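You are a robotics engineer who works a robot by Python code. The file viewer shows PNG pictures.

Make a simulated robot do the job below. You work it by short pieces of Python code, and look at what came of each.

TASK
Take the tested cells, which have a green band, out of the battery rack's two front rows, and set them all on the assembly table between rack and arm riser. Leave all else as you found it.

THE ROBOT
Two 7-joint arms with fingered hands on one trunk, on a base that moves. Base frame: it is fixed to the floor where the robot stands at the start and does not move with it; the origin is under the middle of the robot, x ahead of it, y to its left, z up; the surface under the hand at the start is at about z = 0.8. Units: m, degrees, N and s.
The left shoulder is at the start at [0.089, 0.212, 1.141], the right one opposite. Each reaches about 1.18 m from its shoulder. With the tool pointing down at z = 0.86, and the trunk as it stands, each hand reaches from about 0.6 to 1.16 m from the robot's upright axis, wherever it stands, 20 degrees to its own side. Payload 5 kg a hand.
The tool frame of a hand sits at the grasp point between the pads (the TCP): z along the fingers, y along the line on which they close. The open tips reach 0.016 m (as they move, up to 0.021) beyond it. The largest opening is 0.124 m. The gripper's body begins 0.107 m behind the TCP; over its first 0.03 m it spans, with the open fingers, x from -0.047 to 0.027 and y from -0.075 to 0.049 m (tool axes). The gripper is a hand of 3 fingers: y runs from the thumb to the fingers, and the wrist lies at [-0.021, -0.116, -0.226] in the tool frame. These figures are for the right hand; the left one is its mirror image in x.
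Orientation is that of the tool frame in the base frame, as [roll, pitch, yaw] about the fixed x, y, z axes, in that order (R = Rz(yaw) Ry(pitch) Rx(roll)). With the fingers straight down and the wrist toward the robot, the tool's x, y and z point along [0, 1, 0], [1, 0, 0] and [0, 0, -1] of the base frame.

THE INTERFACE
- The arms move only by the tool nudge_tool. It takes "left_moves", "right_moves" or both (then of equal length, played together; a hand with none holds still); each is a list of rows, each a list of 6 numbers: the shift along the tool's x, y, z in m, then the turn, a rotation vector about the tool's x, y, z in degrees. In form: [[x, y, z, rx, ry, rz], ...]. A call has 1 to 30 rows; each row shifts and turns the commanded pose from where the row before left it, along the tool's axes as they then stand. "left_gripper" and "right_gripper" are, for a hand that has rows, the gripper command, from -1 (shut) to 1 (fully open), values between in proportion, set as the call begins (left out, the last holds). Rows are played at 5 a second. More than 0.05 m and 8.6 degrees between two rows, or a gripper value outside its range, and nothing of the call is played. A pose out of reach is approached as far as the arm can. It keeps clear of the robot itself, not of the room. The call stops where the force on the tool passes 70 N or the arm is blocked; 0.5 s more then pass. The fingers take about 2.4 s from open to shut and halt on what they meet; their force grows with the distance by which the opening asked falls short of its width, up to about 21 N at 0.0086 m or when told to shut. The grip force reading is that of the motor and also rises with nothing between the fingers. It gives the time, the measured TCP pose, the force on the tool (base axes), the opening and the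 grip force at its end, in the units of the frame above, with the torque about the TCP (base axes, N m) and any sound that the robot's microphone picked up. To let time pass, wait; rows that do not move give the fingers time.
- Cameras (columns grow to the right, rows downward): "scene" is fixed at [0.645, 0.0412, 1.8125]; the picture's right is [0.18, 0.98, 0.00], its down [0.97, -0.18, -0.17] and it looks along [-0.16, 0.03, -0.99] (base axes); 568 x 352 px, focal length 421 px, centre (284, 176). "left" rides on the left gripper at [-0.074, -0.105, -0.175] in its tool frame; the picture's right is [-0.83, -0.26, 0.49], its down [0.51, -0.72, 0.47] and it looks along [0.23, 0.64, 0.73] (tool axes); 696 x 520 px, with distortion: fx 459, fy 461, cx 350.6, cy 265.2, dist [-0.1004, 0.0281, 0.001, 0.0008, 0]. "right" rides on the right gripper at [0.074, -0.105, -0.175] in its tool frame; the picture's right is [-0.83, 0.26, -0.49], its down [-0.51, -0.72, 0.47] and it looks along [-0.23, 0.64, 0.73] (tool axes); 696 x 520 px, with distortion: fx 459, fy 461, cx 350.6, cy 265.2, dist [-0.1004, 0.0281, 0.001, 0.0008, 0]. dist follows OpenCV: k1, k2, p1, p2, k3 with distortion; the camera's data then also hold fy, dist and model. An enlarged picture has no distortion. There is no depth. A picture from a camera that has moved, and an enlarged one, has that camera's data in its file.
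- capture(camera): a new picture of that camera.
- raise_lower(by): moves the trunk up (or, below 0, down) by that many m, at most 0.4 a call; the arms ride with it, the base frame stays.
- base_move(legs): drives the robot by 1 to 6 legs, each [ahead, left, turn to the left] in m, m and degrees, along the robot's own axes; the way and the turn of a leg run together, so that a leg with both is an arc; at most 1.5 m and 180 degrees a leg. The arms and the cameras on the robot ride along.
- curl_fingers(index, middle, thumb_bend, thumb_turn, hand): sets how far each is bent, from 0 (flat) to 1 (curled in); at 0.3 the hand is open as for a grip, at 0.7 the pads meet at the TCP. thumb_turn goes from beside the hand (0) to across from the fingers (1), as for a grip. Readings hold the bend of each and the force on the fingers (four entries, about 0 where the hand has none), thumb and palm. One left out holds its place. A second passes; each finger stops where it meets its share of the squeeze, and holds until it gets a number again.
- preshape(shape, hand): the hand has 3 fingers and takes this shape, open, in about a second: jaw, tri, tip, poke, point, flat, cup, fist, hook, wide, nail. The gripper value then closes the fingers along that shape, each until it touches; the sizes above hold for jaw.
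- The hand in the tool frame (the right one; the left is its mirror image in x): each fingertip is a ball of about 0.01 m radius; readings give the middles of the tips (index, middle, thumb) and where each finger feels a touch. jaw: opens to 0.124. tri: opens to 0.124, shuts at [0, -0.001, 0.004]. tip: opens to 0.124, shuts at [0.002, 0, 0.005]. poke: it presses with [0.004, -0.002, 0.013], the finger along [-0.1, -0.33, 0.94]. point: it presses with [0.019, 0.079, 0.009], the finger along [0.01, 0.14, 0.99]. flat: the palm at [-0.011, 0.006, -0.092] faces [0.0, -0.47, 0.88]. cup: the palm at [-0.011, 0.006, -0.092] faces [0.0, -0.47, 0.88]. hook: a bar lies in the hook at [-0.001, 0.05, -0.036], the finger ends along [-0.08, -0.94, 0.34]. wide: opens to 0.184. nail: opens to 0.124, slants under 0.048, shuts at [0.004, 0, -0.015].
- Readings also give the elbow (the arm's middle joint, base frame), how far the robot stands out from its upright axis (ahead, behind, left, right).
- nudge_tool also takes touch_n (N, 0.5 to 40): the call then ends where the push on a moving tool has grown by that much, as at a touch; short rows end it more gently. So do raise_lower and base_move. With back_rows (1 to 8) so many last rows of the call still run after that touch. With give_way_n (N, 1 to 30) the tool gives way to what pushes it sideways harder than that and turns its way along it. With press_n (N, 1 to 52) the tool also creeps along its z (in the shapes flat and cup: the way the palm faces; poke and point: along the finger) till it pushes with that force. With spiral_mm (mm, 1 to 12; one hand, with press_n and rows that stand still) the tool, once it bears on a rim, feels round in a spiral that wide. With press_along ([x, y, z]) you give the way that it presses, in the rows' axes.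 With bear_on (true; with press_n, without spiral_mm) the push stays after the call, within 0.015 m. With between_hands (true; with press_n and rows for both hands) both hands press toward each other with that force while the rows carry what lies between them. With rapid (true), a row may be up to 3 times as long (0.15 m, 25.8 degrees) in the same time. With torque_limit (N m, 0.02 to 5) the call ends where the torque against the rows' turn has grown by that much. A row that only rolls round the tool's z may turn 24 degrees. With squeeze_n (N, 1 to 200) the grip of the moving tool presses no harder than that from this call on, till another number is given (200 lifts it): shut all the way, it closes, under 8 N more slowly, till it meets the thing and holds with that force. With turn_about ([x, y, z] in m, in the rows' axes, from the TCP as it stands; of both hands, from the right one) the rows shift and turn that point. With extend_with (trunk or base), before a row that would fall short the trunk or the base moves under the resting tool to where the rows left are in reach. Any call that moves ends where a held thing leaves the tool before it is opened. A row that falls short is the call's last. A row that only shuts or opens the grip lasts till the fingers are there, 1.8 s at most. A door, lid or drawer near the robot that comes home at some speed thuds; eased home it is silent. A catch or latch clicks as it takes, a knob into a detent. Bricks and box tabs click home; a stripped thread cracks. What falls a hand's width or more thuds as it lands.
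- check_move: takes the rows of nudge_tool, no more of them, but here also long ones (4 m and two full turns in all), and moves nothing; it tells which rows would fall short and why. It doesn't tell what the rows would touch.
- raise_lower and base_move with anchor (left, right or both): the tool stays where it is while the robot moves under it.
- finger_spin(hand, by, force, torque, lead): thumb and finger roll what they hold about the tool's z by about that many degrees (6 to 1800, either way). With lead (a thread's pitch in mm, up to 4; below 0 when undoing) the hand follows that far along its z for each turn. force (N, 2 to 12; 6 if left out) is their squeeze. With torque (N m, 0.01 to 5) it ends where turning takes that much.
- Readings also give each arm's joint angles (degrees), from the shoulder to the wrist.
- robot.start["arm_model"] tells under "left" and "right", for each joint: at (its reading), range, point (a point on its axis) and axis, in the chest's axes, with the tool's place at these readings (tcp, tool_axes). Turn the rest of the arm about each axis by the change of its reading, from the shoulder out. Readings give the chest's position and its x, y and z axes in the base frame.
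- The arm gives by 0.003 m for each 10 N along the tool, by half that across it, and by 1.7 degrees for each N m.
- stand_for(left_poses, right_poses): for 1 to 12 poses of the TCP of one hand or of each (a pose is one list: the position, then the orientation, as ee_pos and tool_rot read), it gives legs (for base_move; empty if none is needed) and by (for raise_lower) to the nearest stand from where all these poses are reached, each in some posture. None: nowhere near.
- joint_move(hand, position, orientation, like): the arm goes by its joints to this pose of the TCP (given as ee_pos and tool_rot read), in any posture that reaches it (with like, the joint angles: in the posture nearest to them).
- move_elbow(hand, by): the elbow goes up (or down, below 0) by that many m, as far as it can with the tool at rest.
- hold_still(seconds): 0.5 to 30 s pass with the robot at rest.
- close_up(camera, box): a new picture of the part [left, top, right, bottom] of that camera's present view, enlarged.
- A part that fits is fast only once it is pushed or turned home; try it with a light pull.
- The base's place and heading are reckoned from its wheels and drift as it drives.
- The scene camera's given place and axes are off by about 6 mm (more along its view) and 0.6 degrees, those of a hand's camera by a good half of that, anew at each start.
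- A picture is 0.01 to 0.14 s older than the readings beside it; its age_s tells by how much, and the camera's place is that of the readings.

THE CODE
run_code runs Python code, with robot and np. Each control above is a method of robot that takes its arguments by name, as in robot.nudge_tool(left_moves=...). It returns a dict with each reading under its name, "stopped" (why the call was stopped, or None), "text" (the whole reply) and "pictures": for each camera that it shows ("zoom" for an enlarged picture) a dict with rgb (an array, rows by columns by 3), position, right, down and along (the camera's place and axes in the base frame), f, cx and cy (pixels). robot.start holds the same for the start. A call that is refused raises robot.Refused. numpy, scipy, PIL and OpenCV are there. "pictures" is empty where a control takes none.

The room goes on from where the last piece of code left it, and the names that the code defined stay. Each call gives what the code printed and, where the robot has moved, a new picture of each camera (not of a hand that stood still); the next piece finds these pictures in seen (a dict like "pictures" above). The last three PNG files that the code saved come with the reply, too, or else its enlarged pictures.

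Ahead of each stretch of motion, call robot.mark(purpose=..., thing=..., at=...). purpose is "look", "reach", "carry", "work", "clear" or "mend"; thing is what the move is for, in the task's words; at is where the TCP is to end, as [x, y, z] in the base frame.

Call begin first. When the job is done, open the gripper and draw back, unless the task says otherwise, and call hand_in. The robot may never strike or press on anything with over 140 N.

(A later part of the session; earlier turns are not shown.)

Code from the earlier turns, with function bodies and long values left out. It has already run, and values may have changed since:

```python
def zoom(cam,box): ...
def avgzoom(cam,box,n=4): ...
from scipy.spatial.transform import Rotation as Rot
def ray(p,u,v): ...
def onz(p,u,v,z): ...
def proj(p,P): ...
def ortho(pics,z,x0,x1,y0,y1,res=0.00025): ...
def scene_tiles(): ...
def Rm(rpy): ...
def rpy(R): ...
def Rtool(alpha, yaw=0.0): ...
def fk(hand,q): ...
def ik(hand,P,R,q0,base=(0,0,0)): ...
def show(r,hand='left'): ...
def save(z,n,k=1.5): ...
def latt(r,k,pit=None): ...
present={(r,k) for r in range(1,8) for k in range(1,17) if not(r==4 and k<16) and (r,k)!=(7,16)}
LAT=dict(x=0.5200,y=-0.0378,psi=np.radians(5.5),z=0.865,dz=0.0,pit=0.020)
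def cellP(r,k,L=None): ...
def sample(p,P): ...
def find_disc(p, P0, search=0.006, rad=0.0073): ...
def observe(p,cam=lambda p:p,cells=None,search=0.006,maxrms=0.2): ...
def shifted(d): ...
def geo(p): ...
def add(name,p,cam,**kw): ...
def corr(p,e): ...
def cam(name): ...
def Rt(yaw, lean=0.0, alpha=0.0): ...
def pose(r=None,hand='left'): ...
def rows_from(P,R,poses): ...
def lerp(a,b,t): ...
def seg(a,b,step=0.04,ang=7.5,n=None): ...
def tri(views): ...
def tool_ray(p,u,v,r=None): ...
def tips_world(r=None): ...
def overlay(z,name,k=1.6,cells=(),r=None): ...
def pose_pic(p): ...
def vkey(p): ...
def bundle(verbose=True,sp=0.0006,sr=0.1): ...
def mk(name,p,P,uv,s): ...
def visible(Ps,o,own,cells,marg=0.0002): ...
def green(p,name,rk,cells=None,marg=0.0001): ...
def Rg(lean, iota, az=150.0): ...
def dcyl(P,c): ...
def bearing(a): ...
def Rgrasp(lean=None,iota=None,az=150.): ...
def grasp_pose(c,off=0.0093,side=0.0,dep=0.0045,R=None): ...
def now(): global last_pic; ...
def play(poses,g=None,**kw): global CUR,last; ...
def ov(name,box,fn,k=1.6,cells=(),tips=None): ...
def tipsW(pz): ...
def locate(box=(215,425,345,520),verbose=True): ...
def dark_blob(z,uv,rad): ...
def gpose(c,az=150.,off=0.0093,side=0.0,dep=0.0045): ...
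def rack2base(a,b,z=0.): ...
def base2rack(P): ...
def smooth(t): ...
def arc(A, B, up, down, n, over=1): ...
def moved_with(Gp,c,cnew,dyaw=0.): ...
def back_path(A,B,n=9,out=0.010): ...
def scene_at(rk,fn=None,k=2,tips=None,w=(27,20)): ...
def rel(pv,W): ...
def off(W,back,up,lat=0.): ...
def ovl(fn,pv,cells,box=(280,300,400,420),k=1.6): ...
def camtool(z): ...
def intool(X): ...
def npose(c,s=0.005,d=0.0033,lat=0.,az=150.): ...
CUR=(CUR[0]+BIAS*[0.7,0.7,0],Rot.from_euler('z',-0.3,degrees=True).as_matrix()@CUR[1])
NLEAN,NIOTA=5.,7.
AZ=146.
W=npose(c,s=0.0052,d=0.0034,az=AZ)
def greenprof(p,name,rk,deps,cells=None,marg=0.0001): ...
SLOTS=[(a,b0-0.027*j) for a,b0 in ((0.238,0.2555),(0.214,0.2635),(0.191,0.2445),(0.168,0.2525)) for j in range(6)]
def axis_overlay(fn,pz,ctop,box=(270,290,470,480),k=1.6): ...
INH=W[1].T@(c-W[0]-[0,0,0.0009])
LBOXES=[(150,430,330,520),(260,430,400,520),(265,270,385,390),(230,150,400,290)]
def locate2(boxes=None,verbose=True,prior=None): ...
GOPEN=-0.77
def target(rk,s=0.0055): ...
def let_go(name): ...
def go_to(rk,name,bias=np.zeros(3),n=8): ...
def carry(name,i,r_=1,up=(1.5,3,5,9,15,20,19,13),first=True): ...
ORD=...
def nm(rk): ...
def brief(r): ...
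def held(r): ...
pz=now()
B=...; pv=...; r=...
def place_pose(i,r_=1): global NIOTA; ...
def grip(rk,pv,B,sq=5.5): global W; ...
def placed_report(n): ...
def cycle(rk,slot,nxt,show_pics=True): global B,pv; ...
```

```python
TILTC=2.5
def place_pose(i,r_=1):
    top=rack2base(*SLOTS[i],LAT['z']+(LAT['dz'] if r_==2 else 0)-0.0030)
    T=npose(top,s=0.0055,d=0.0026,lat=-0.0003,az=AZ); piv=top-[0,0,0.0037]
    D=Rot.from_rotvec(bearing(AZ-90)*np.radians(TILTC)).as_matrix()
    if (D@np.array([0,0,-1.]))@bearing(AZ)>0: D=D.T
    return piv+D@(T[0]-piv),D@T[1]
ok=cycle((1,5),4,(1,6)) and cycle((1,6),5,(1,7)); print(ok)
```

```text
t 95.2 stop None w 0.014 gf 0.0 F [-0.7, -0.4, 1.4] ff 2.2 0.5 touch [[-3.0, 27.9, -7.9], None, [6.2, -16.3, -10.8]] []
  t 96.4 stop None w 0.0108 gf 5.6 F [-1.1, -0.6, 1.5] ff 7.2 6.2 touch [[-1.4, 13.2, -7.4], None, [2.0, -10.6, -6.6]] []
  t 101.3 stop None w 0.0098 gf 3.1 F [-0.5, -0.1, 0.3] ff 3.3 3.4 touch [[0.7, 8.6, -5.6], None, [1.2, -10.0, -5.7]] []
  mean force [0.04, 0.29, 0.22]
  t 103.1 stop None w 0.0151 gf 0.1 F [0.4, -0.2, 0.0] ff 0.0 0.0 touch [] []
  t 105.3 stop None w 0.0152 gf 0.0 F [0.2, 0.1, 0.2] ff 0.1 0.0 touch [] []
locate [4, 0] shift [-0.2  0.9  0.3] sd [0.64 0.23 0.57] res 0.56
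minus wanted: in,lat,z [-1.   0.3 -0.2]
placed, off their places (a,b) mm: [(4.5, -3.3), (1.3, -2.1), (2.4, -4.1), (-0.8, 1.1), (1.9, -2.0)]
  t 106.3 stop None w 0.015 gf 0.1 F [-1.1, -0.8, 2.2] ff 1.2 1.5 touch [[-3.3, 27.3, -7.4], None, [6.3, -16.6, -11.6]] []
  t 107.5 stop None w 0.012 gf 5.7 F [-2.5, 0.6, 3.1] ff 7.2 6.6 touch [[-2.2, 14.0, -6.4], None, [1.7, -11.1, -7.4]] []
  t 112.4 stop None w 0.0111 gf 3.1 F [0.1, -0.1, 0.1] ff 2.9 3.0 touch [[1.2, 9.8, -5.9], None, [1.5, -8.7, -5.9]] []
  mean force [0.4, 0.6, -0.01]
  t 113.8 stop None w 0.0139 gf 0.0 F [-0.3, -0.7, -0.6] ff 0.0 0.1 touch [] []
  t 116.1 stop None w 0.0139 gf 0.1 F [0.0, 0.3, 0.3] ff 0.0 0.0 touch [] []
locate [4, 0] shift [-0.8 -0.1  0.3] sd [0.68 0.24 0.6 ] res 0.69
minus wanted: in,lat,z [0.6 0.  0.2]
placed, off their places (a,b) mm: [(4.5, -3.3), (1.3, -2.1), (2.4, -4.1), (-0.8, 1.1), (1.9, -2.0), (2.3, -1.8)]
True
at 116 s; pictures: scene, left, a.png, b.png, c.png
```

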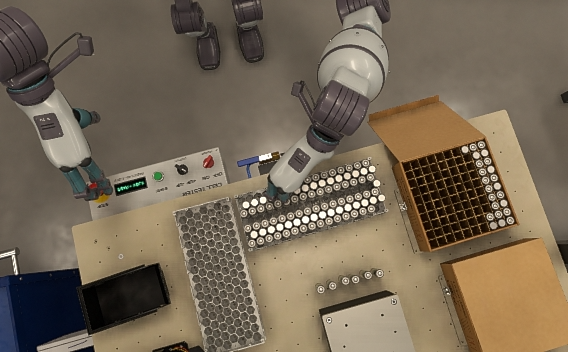

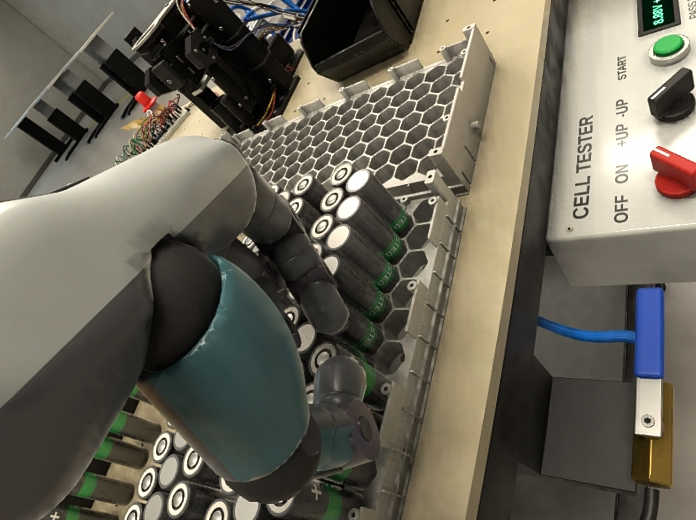

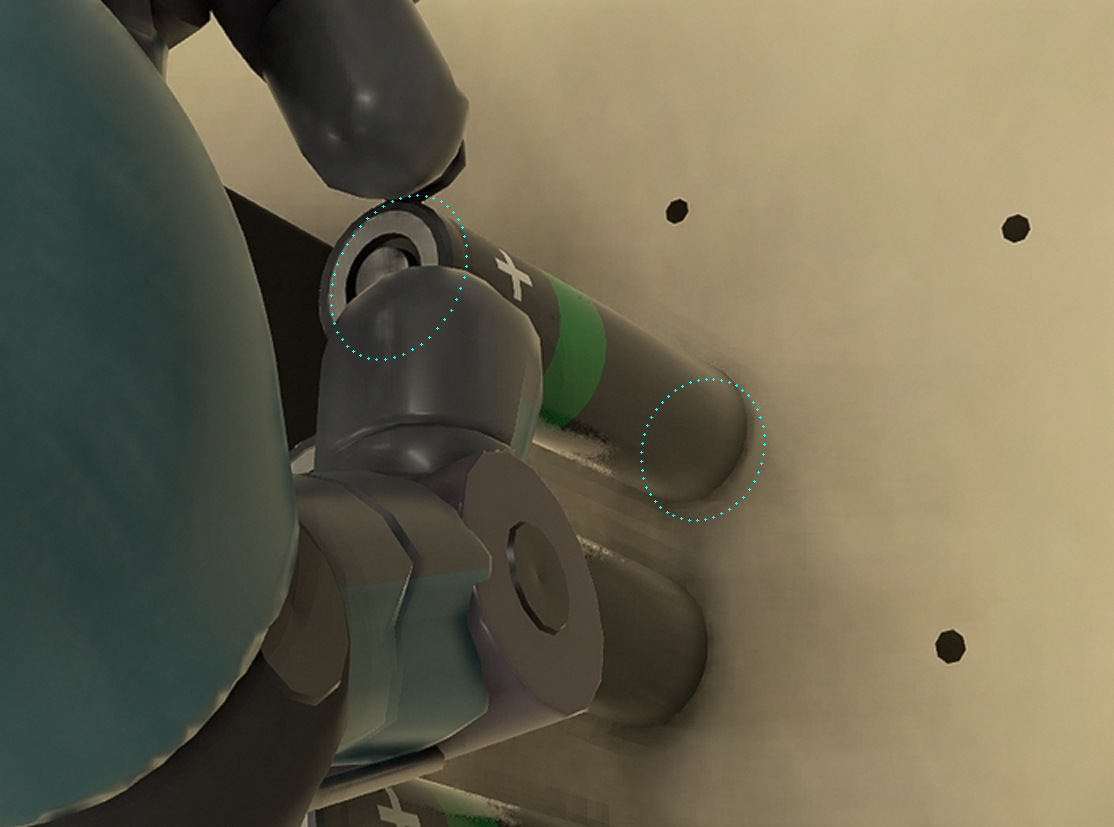

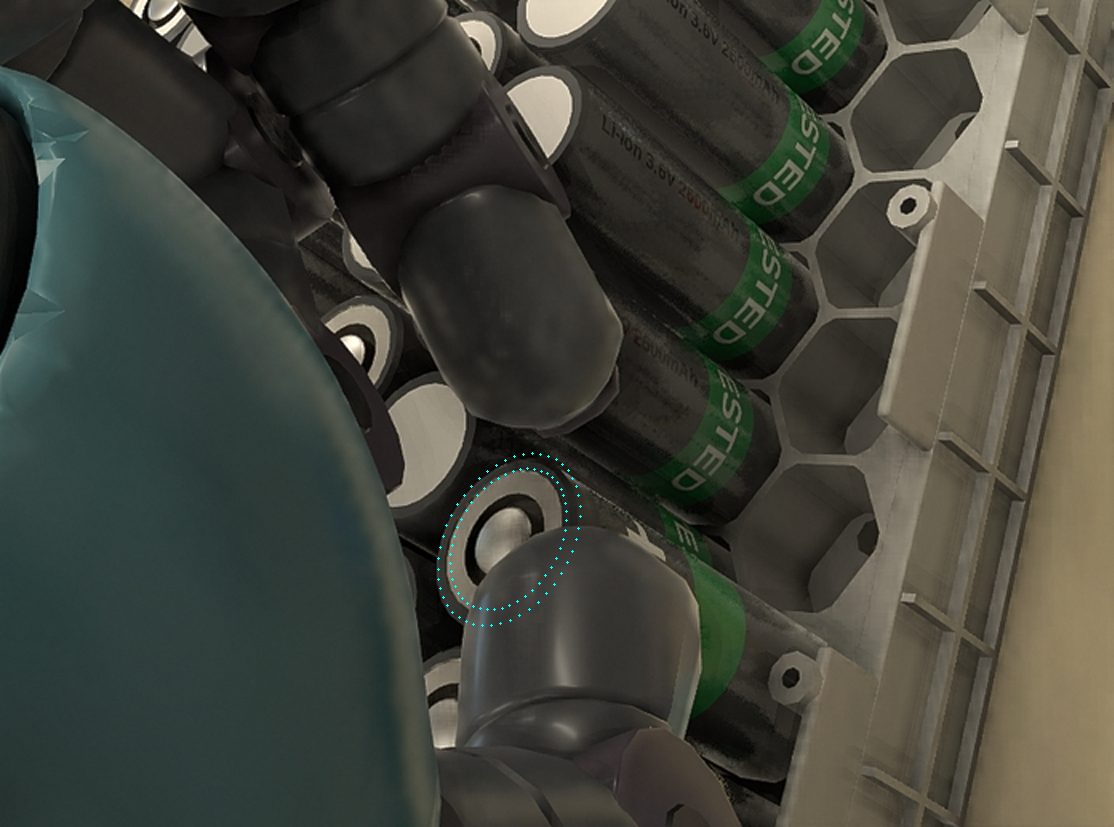

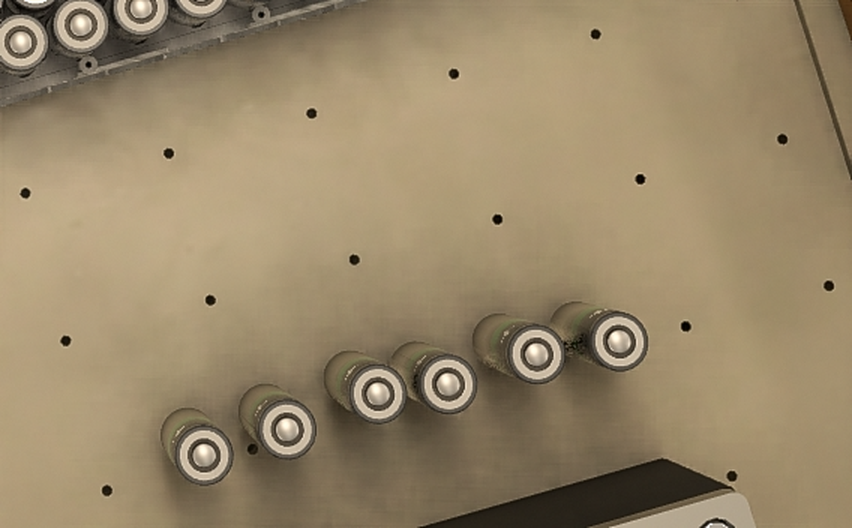

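```python
ok=cycle((1,7),6,(1,8)); print(ok)
```

```text
t 116.8 stop None w 0.0143 gf 0.2 F [-1.2, 0.1, 0.8] ff 0.7 0.9 touch [[-3.3, 27.3, -8.0], None, [7.1, -17.2, -10.8]] []
  t 118.0 stop None w 0.01 gf 5.5 F [-1.6, 0.8, 0.3] ff 6.1 6.5 touch [[0.1, 10.0, -5.4], None, [1.9, -10.1, -6.0]] []
  t 123.1 stop None w 0.011 gf 3.0 F [-0.3, 0.0, -0.2] ff 3.4 3.5 touch [[0.4, 9.1, -6.3], None, [1.5, -8.9, -6.6]] []
  mean force [0.24, 0.26, -0.19]
  t 124.5 stop None w 0.0157 gf 0.1 F [-0.2, 0.5, -1.1] ff 0.1 0.0 touch [] []
  t 127.0 stop None w 0.0158 gf 0.0 F [0.0, 0.4, 0.9] ff 0.6 0.0 touch [[-2.0, 28.5, -8.1], None, None] []
locate [3, 0] shift [-0.8 -0.2 -0.5] sd [0.86 0.29 0.63] res 0.53
minus wanted: in,lat,z [ 0.3  0.6 -0.9]
placed, off their places (a,b) mm: [(4.5, -3.2), (1.3, -2.1), (2.4, -4.1), (-0.8, 1.1), (1.9, -2.0), (2.3, -1.8), (-1.3, 3.6)]
True
at 127 s; pictures: scene, left, a.png, b.png, c.png
```

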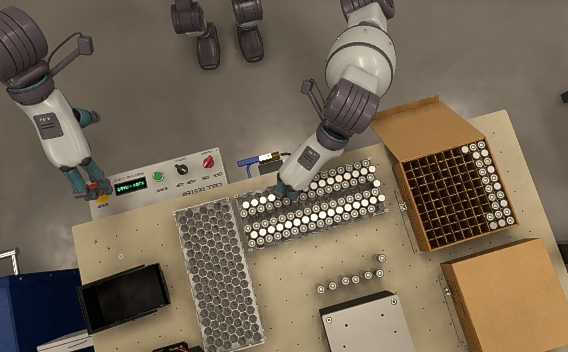

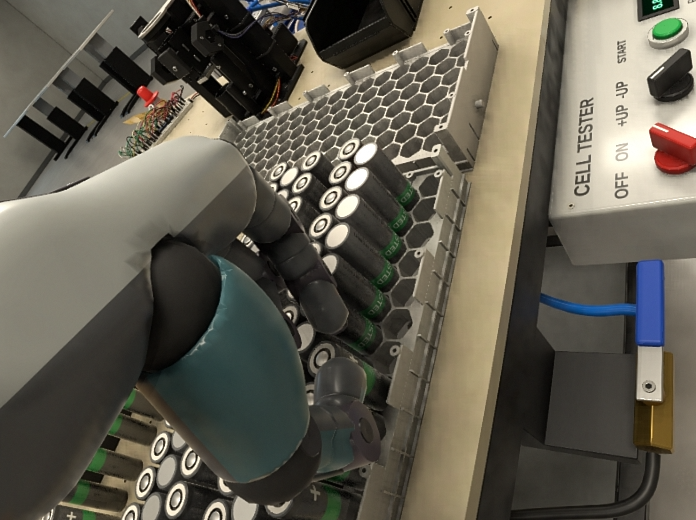

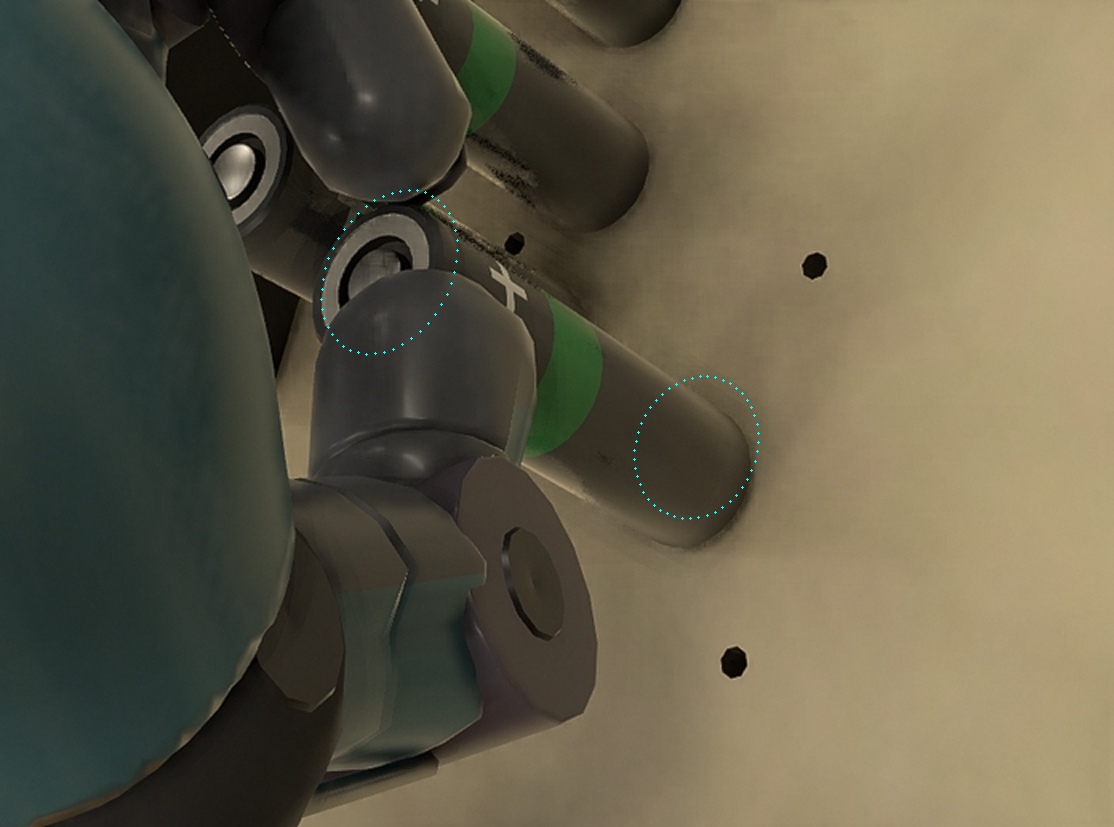

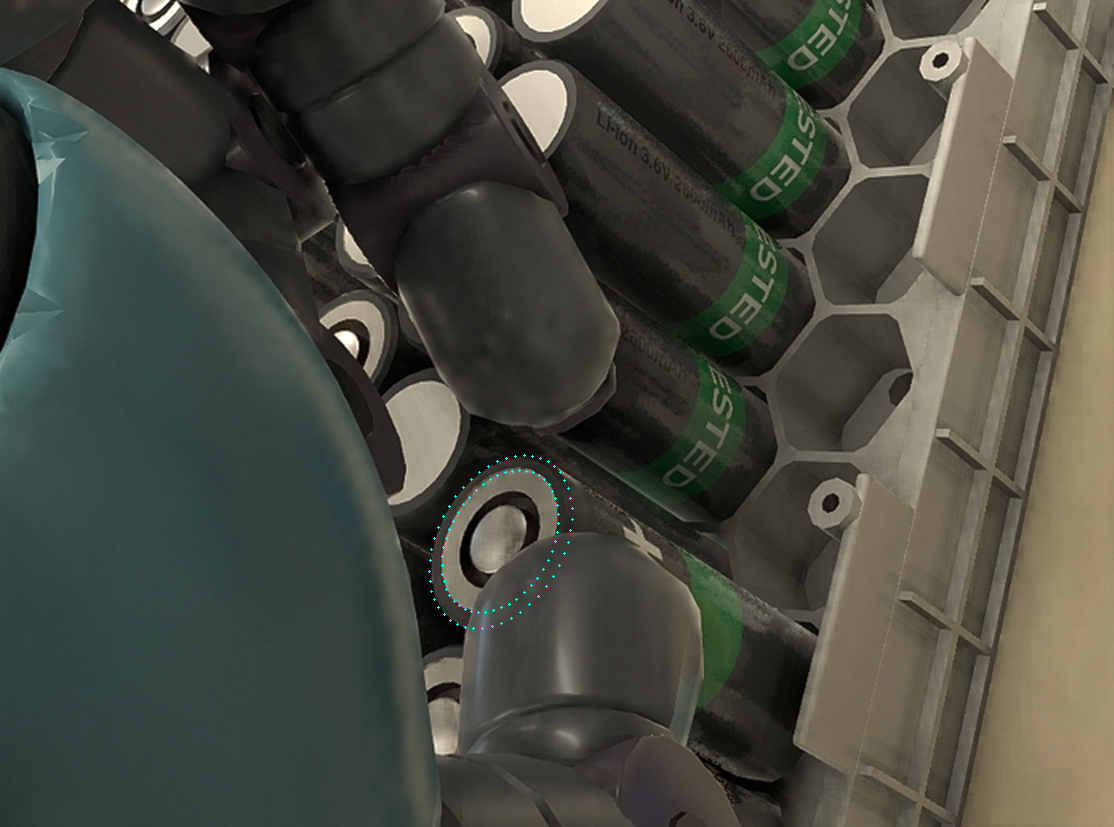

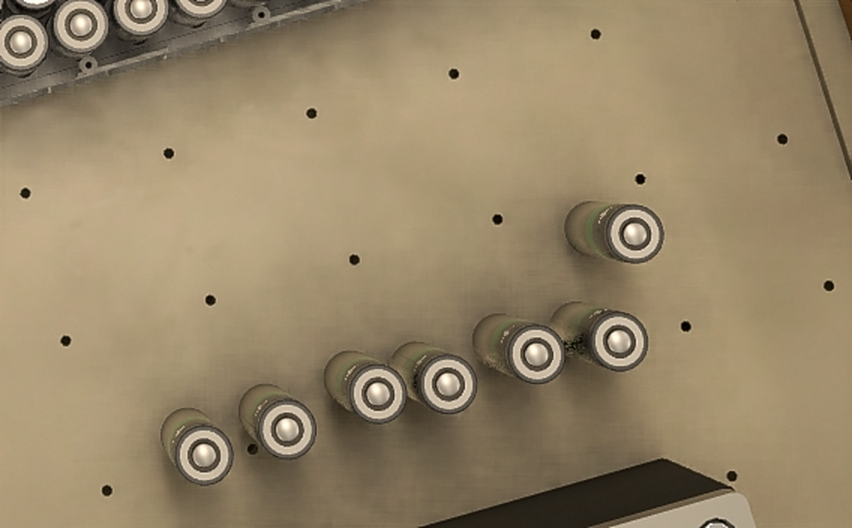

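```python
NOM=list(SLOTS); PLACED={}
def placed_report(n):
    out=[]; z=zoom('scene',[305,225,400,300]); q=cam('scene')(z)
    for i in range(n):
        ref=PLACED.get(i,np.array(SLOTS[i])); d=find_disc(q,rack2base(*ref,0.8655),0.008)
        if d is None: out.append(None); continue
        p=base2rack(d[0]); moved=np.linalg.norm(p-PLACED[i])*1000 if i in PLACED else 0
        if moved>0.7: print('  placed cell',i,'moved by',round(moved,1),'mm')
        PLACED[i]=p; out.append(tuple(np.round((p-SLOTS[i])*1000,1).tolist()))
    print('placed',sum(o is not None for o in out),'of',n,'last off (a,b) mm:',out[-1]); return z
def fit_slot(i):
    Q=np.array(list(PLACED.values())); ca,sa=np.cos(np.radians(AZ)),np.sin(np.radians(AZ)); best=None
    for da in np.arange(-0.006,0.0031,0.0005):
        for db in np.arange(-0.008,0.0061,0.0005):
            p=np.array(NOM[i])+[da,db]; D=Q-p; u=-D[:,0]*ca+D[:,1]*sa; w=D[:,0]*sa+D[:,1]*ca
            bad=np.clip(0.0255-np.linalg.norm(D,axis=1),0,1).sum()+np.clip(0.015-u[(w<0.037)&(w>-0.055)],0,1).sum()
            cst=bad*10+np.hypot(da,db)
            if best is None or cst<best[0]: best=(cst,p,bad)
    SLOTS[i]=tuple(best[1]); print('slot',i,np.round(best[1]*1000,1),'shift',np.round((best[1]-NOM[i])*1000,1),'short',round(best[2]*1000,1))
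def place_pose(i,r_=1):
    top=rack2base(*SLOTS[i],LAT['z']+(LAT['dz'] if r_==2 else 0)-0.0034)
    T=npose(top,s=0.0055,d=0.0026,lat=-0.0003,az=AZ); piv=top-[0,0,0.0037]
    D=Rot.from_rotvec(bearing(AZ-90)*np.radians(TILTC)).as_matrix()
    if (D@np.array([0,0,-1.]))@bearing(AZ)>0: D=D.T
    return piv+D@(T[0]-piv),D@T[1]
_=placed_report(7)
LB=[(150,430,330,520),(260,430,400,520),(290,150,400,270)]
def cycle(rk,slot,nxt):
    global pv,B
    fit_slot(slot)
    r=grip(rk,pv,B)
    if not held(r) or r['left_width']>0.0135: print('NO HOLD'); _=ovl('a',locate2(LB),[rk],box=(255,260,395,420)); return False
    present.discard(rk); r=carry(nm(rk),slot,rk[0])
    pz=now(); axis_overlay('a',pz,rack2base(*SLOTS[slot],0.8655))
    if not held(r) or r['left_mean force'][2]<-0.33: print('CHECK PLACE'); return False
    brief(let_go(nm(rk)))
    if nxt is None: return True
    r,B=go_to(nxt,nm(nxt)); brief(r)
    pv=locate2(LB); print('minus wanted: in,lat,z',rel(pv,B)[0])
    _=ovl('b',pv,[nxt],box=(255,240,415,420))
    save(placed_report(slot+1),'c',1.5); return len(PLACED)==slot+1
ok=cycle((1,8),7,(1,9)) and cycle((1,9),8,(1,10)); print(ok)
```

```text
placed 7 of 7 last off (a,b) mm: (-1.3, 3.6)
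slot 7 [214.  236.5] shift [0. 0.] short 0.0
  t 127.8 stop None w 0.0136 gf 0.0 F [-1.0, -0.1, 0.2] ff 0.5 1.2 touch [[-3.7, 26.9, -7.1], None, [6.2, -18.2, -10.6]] []
  t 129.0 stop None w 0.0112 gf 2.7 F [-1.1, -0.3, 1.7] ff 2.8 3.9 touch [[-0.2, 10.7, -6.9], None, [2.9, -11.2, -8.0]] []
  t 134.1 stop None w 0.0102 gf 3.1 F [-0.3, 0.4, 0.8] ff 3.5 3.5 touch [[1.4, 7.9, -5.6], None, [0.1, -9.7, -6.5]] []
  mean force [0.46, -0.04, 0.81]
  t 135.8 stop None w 0.0144 gf 0.0 F [0.6, -0.4, 0.1] ff 0.0 0.1 touch [] []
  t 138.4 stop None w 0.0144 gf 0.1 F [0.0, -0.4, 0.0] ff 0.3 0.0 touch [[-3.0, 29.3, -8.2], None, None] []
locate [3, 0, 10] shift [-1.6  0.4 -1.1] sd [0.11 0.11 0.12] res 0.77
minus wanted: in,lat,z [-0.   0.2 -0.7]
placed 8 of 8 last off (a,b) mm: (-1.1, -1.1)
slot 8 [212.5 209. ] shift [-1.5 -0.5] short 0.0
  t 139.1 stop None w 0.0147 gf 0.1 F [-1.3, -1.4, 0.1] ff 0.1 1.5 touch [None, None, [5.8, -17.3, -11.2]] []
  t 140.2 stop None w 0.0114 gf 3.0 F [-1.1, -0.3, 0.7] ff 3.5 4.8 touch [[0.3, 11.1, -6.0], None, [3.2, -10.7, -7.1]] []
  t 145.0 stop None w 0.0115 gf 2.5 F [0.0, -0.7, 1.6] ff 3.2 3.3 touch [[0.4, 9.4, -5.9], None, [2.7, -9.2, -6.2]] []
  mean force [-0.23, 0.28, 1.12]
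  t 146.4 stop None w 0.0139 gf 0.0 F [0.2, -0.8, -0.1] ff 0.0 0.0 touch [] []
  t 148.8 stop None w 0.0139 gf 0.1 F [0.3, -0.8, 0.2] ff 0.0 0.0 touch [] []
locate [4, 0, 10] shift [-0.7 -0.5 -0.9] sd [0.12 0.11 0.14] res 1.07
minus wanted: in,lat,z [-0.  -0.4  0.4]
placed 9 of 9 last off (a,b) mm: (-0.8, 0.6)
True
at 149 s; pictures: scene, left, a.png, b.png, c.png
```

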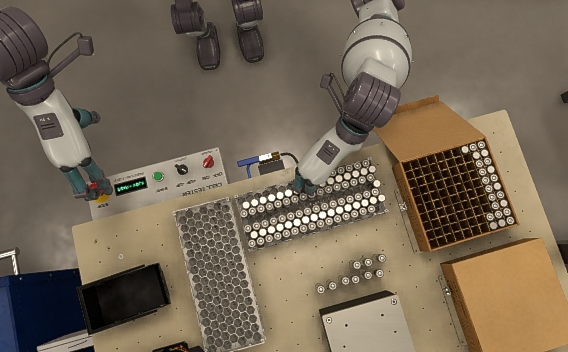

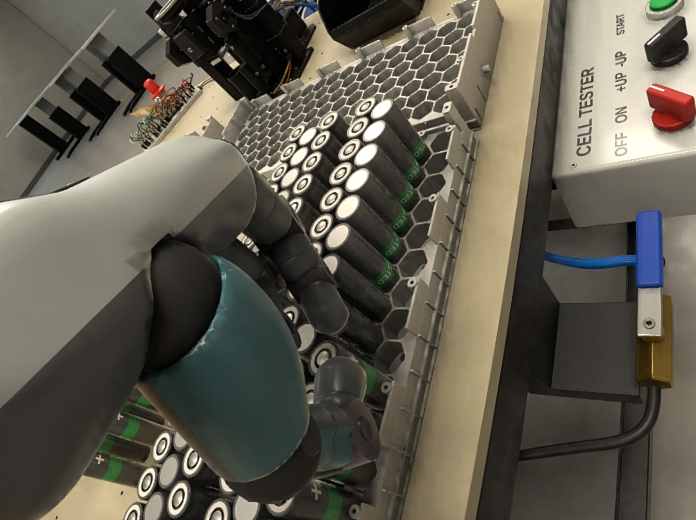

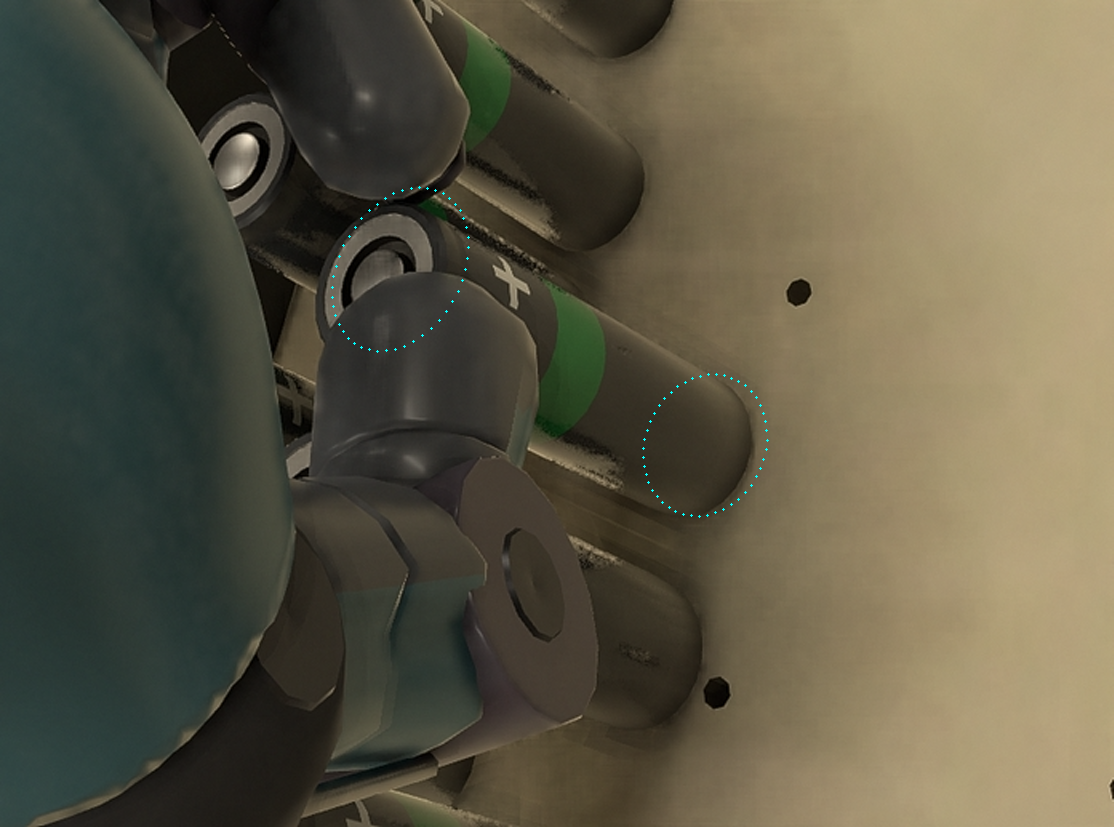

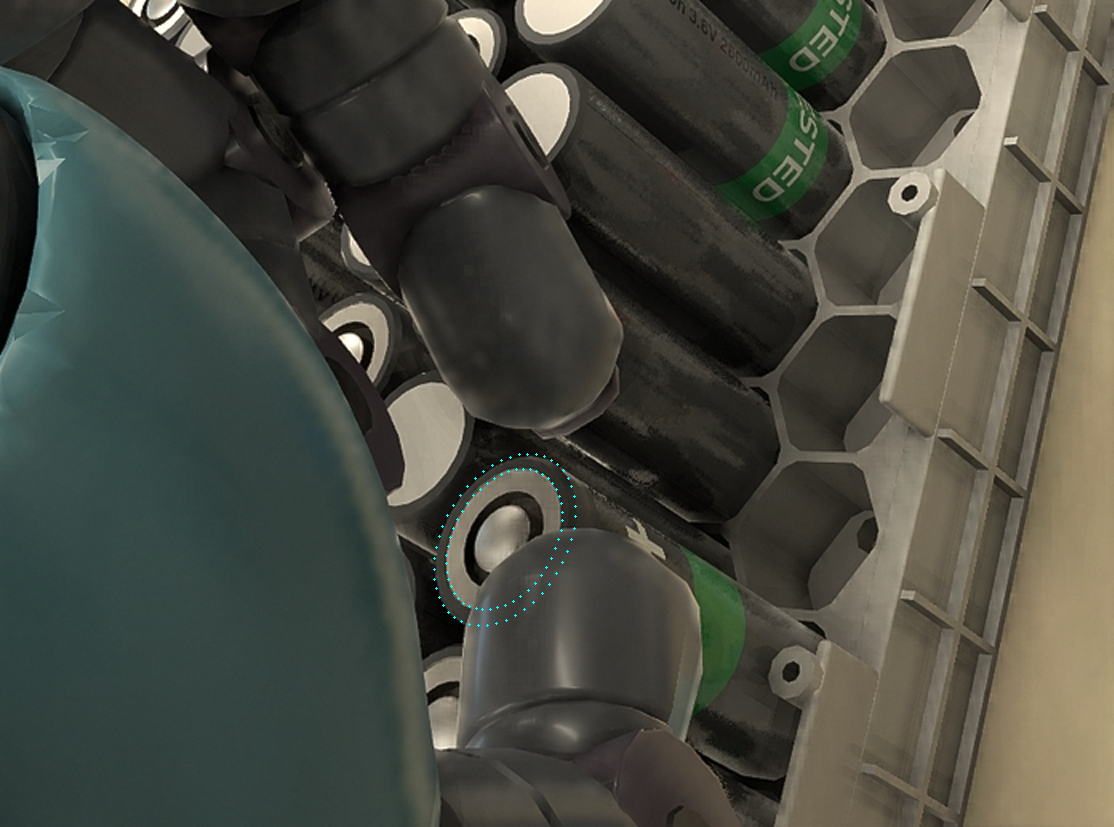

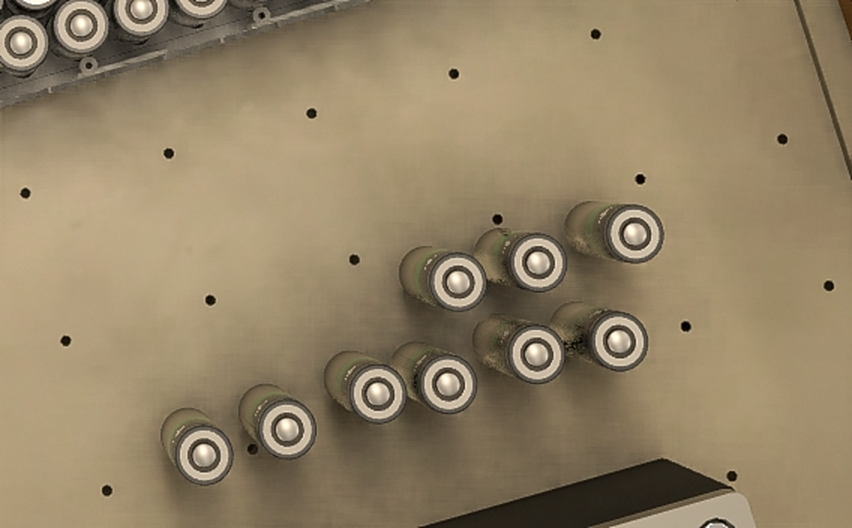

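```python
ok=cycle((1,10),9,(1,11)) and cycle((1,11),10,(1,12)) and cycle((1,12),11,(1,13)); print(ok)
```

```text
slot 9 [212. 182.] shift [-2.  -0.5] short 0.0
  t 149.5 stop None w 0.0144 gf 0.0 F [-2.7, -0.6, 1.4] ff 0.5 1.4 touch [[-2.6, 26.4, -7.5], None, [5.9, -17.3, -11.2]] []
  t 150.7 stop None w 0.0114 gf 5.9 F [-1.4, 0.7, 1.8] ff 6.8 7.3 touch [[-0.8, 12.2, -6.1], None, [3.1, -10.7, -6.3]] []
  t 155.4 stop None w 0.0111 gf 3.3 F [-1.1, 0.5, -0.2] ff 3.5 3.5 touch [[0.9, 7.8, -7.2], None, [0.4, -9.4, -5.4]] []
  mean force [0.07, 0.44, 0.24]
  t 156.8 stop None w 0.0143 gf 0.0 F [0.0, 0.7, -1.2] ff 0.1 0.1 touch [] []
  t 159.1 stop None w 0.0143 gf 0.1 F [-0.2, 0.2, -0.2] ff 0.1 0.0 touch [] []
locate [4, 0, 10] shift [-1.2 -0.2  0.3] sd [0.13 0.1  0.13] res 1.07
minus wanted: in,lat,z [ 1.9 -0.4  0.6]
placed 10 of 10 last off (a,b) mm: (1.0, -0.9)
slot 10 [213. 154.] shift [-1.  -1.5] short 0.0
  t 159.9 stop None w 0.0144 gf 0.0 F [-0.1, -0.3, 1.0] ff 0.4 0.7 touch [[-2.0, 21.7, -7.1], None, [6.0, -16.7, -12.0]] []
  t 160.9 stop None w 0.0122 gf 3.0 F [-0.3, -0.8, 0.9] ff 2.5 2.1 touch [[0.6, 10.2, -7.3], None, [1.7, -11.2, -7.0]] []
  t 162.2 stop stopped in row 5 (left hand): the held thing left the tool; the commanded pose is now the measured one w 0.0009 gf 0.1 F [0.4, 0.5, 0.0] ff 0.1 0.0 touch [] []
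  mean force None
CHECK PLACE
False
at 162 s; pictures: scene, left, b.png, c.png, a.png
```

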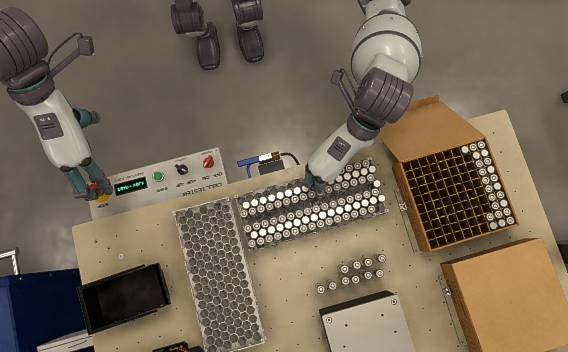

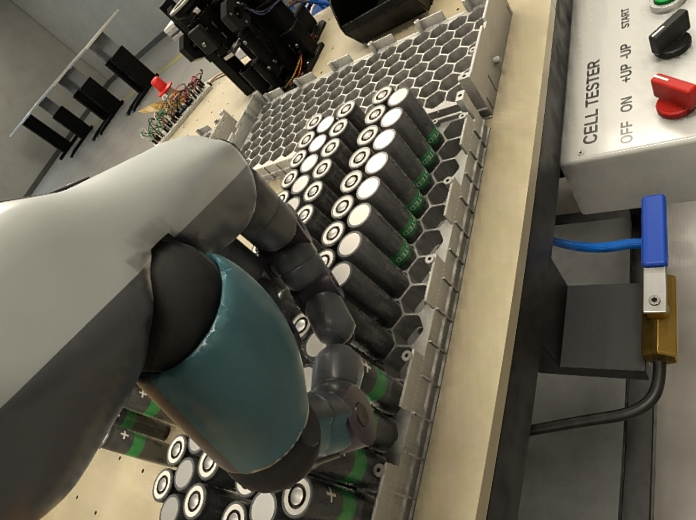

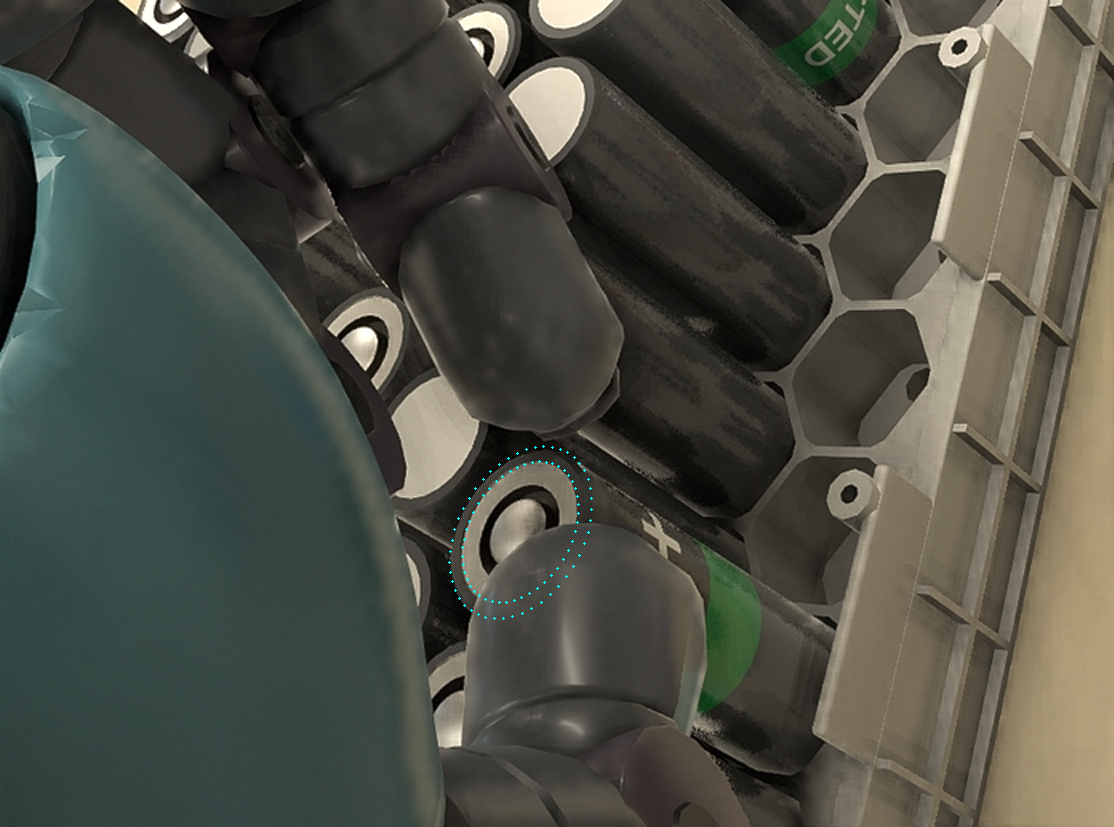

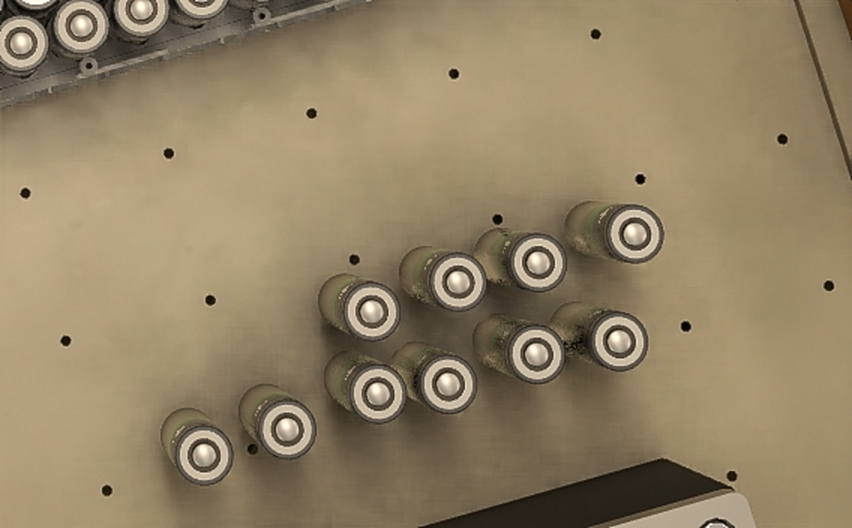

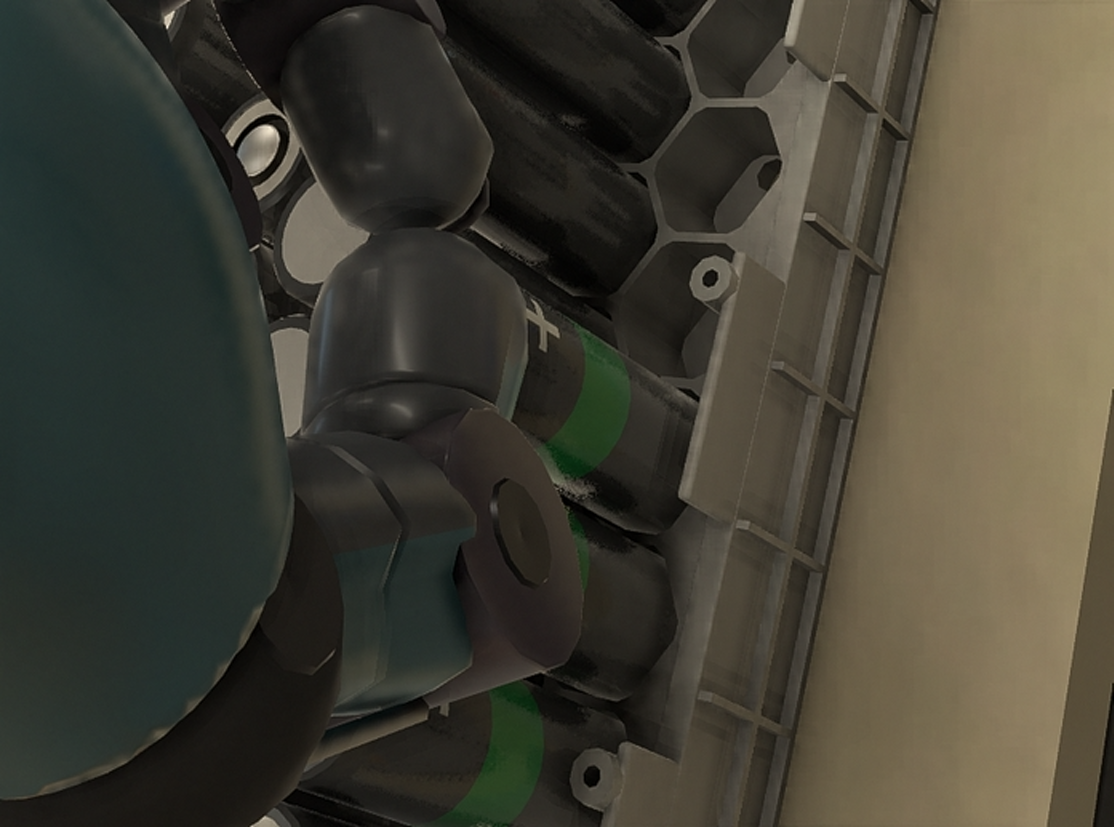

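```python
present.add((1,11))
pv=locate2(LB); print('rel target',rel(pv,target((1,11))),'reading',rel(pose(),target((1,11)))[0])
CUR=(0.5*(pv[0]+pose()[0]),pv[1])
T=target((1,11)); B=off(T,4.5,0)
robot.mark(purpose='mend',thing=nm((1,11)),at=list(map(float,T[0])))
h=(CUR[0][2]-T[0][2])*1000
r=play([off(T,4,h),off(T,7,h*0.8),off(T,8.5,6),off(B,1.5,1.5),B],g=GOPEN); brief(r)
pv=locate2(LB); print('minus wanted: in,lat,z',rel(pv,B))
_=ovl('b',pv,[(1,11),(2,10)],box=(255,240,415,420))
def rack_shift():
    for box in ([232,205,300,255],[320,185,394,235]):
        z=zoom('scene',box); ob=observe(z,cam('scene'),cells=[c for c in present if c[0]>=5],search=0.003)
        print('  rack off mm',len(ob),np.round(np.median([o[2] for o in ob],0)*1000,2))
rack_shift()
```

```text
locate [5, 0, 14] shift [-1.   0.9 -0.6] sd [0.1  0.1  0.12] res 0.94
rel target (array([-3.2, -0.4,  9.2]), array([0.26, 0.17, 0.18])) reading [-2.5  0.6  8.4]
  t 163.7 stop None w 0.0139 gf 0.1 F [1.3, 0.7, -1.2] ff 0.0 0.1 touch [] []
locate [4, 0, 10] shift [-1.1 -0.9  0.4] sd [0.11 0.09 0.11] res 0.53
minus wanted: in,lat,z (array([-0.7, -0.3, -0.4]), array([0.27, 0.18, 0.19]))
  rack off mm 19 [1.19 0.47 0.  ]
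  rack off mm 22 [0.99 0.23 0.  ]
at 164 s; pictures: scene, left, b.png
```

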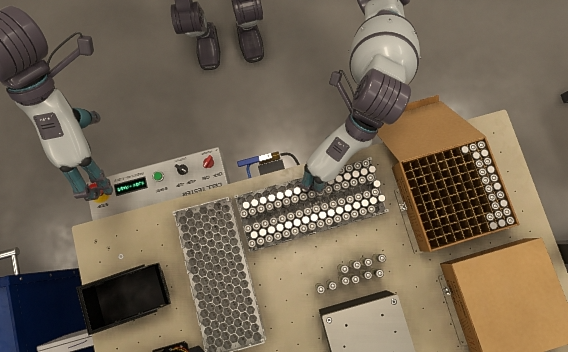

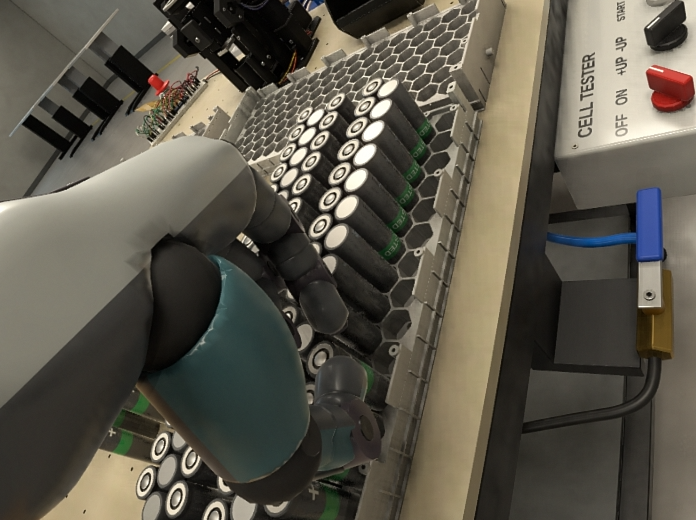

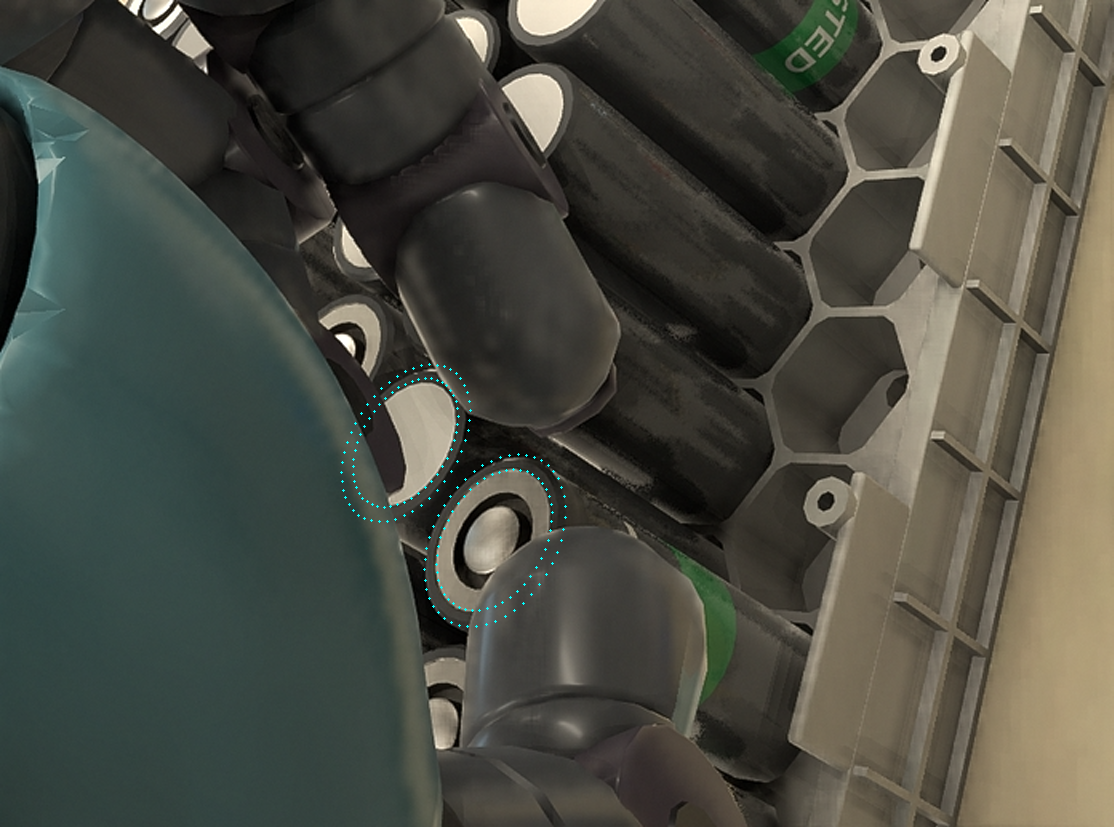

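```python
def grip(rk,pv,B,sq=5.5):
    global W,WL
    T=target(rk); e=np.clip(pv[0]-B[0],-0.0025,0.0025)
    Tc=CUR[0]+T[0]-B[0]
    W=(Tc-e-[0,0,0.0003]+bearing(60)*0.0002,CUR[1])
    WL=Tc-0.3*e+bearing(150)*0.0002-bearing(60)*0.0002
    r=play([lerp(CUR,W,0.55),W]); brief(r)
    r=play([W],g=-1,squeeze_n=sq); brief(r); return r
def carry(name,i,r_=1,up=(1.5,3,5,9,15,20,19,13)):
    PL=place_pose(i,r_); robot.mark(purpose='carry',thing=name,at=list(map(float,PL[0])))
    A=(np.array([WL[0],WL[1],CUR[0][2]]),CUR[1])
    d=np.linalg.norm((PL[0]-A[0])[:2]); n=int(np.clip(np.ceil(d/0.032),6,11))
    path=arc(A,off(PL,4,9),list(up),[14,25,23,12,5],n,over=1)
    path[0]=(path[0][0]+(CUR[0]-A[0])*0.5,path[0][1])
    for j,b in enumerate([0,0,0.2,0.5,0.7,0.7,0.7,0.4]): path[j]=off(path[j],b,0)
    r=play(path+[off(PL,1.5,4.5),off(PL,0.3,1.8),PL,PL,PL]); brief(r); print('  mean force',r.get('left_mean force'))
    return r
ok=cycle((1,11),10,(1,12)) and cycle((1,12),11,(1,13)); print(ok)
```

```text
slot 10 [213. 154.] shift [-1.  -1.5] short 0.0
  t 164.6 stop None w 0.014 gf 0.1 F [0.1, -0.7, 0.6] ff 0.9 0.4 touch [[-3.0, 26.1, -7.1], None, [6.0, -17.1, -10.8]] []
  t 165.8 stop None w 0.0095 gf 3.3 F [0.0, -0.7, 1.7] ff 6.0 6.2 touch [[0.6, 10.0, -6.6], None, [2.4, -9.8, -6.1]] []
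  t 170.5 stop None w 0.01 gf 3.5 F [0.3, -0.2, 0.3] ff 3.6 3.6 touch [[1.1, 9.1, -4.7], None, [2.0, -9.0, -5.4]] []
  mean force [0.22, -0.1, -0.52]
CHECK PLACE
False
at 171 s; pictures: scene, left, a.png
```

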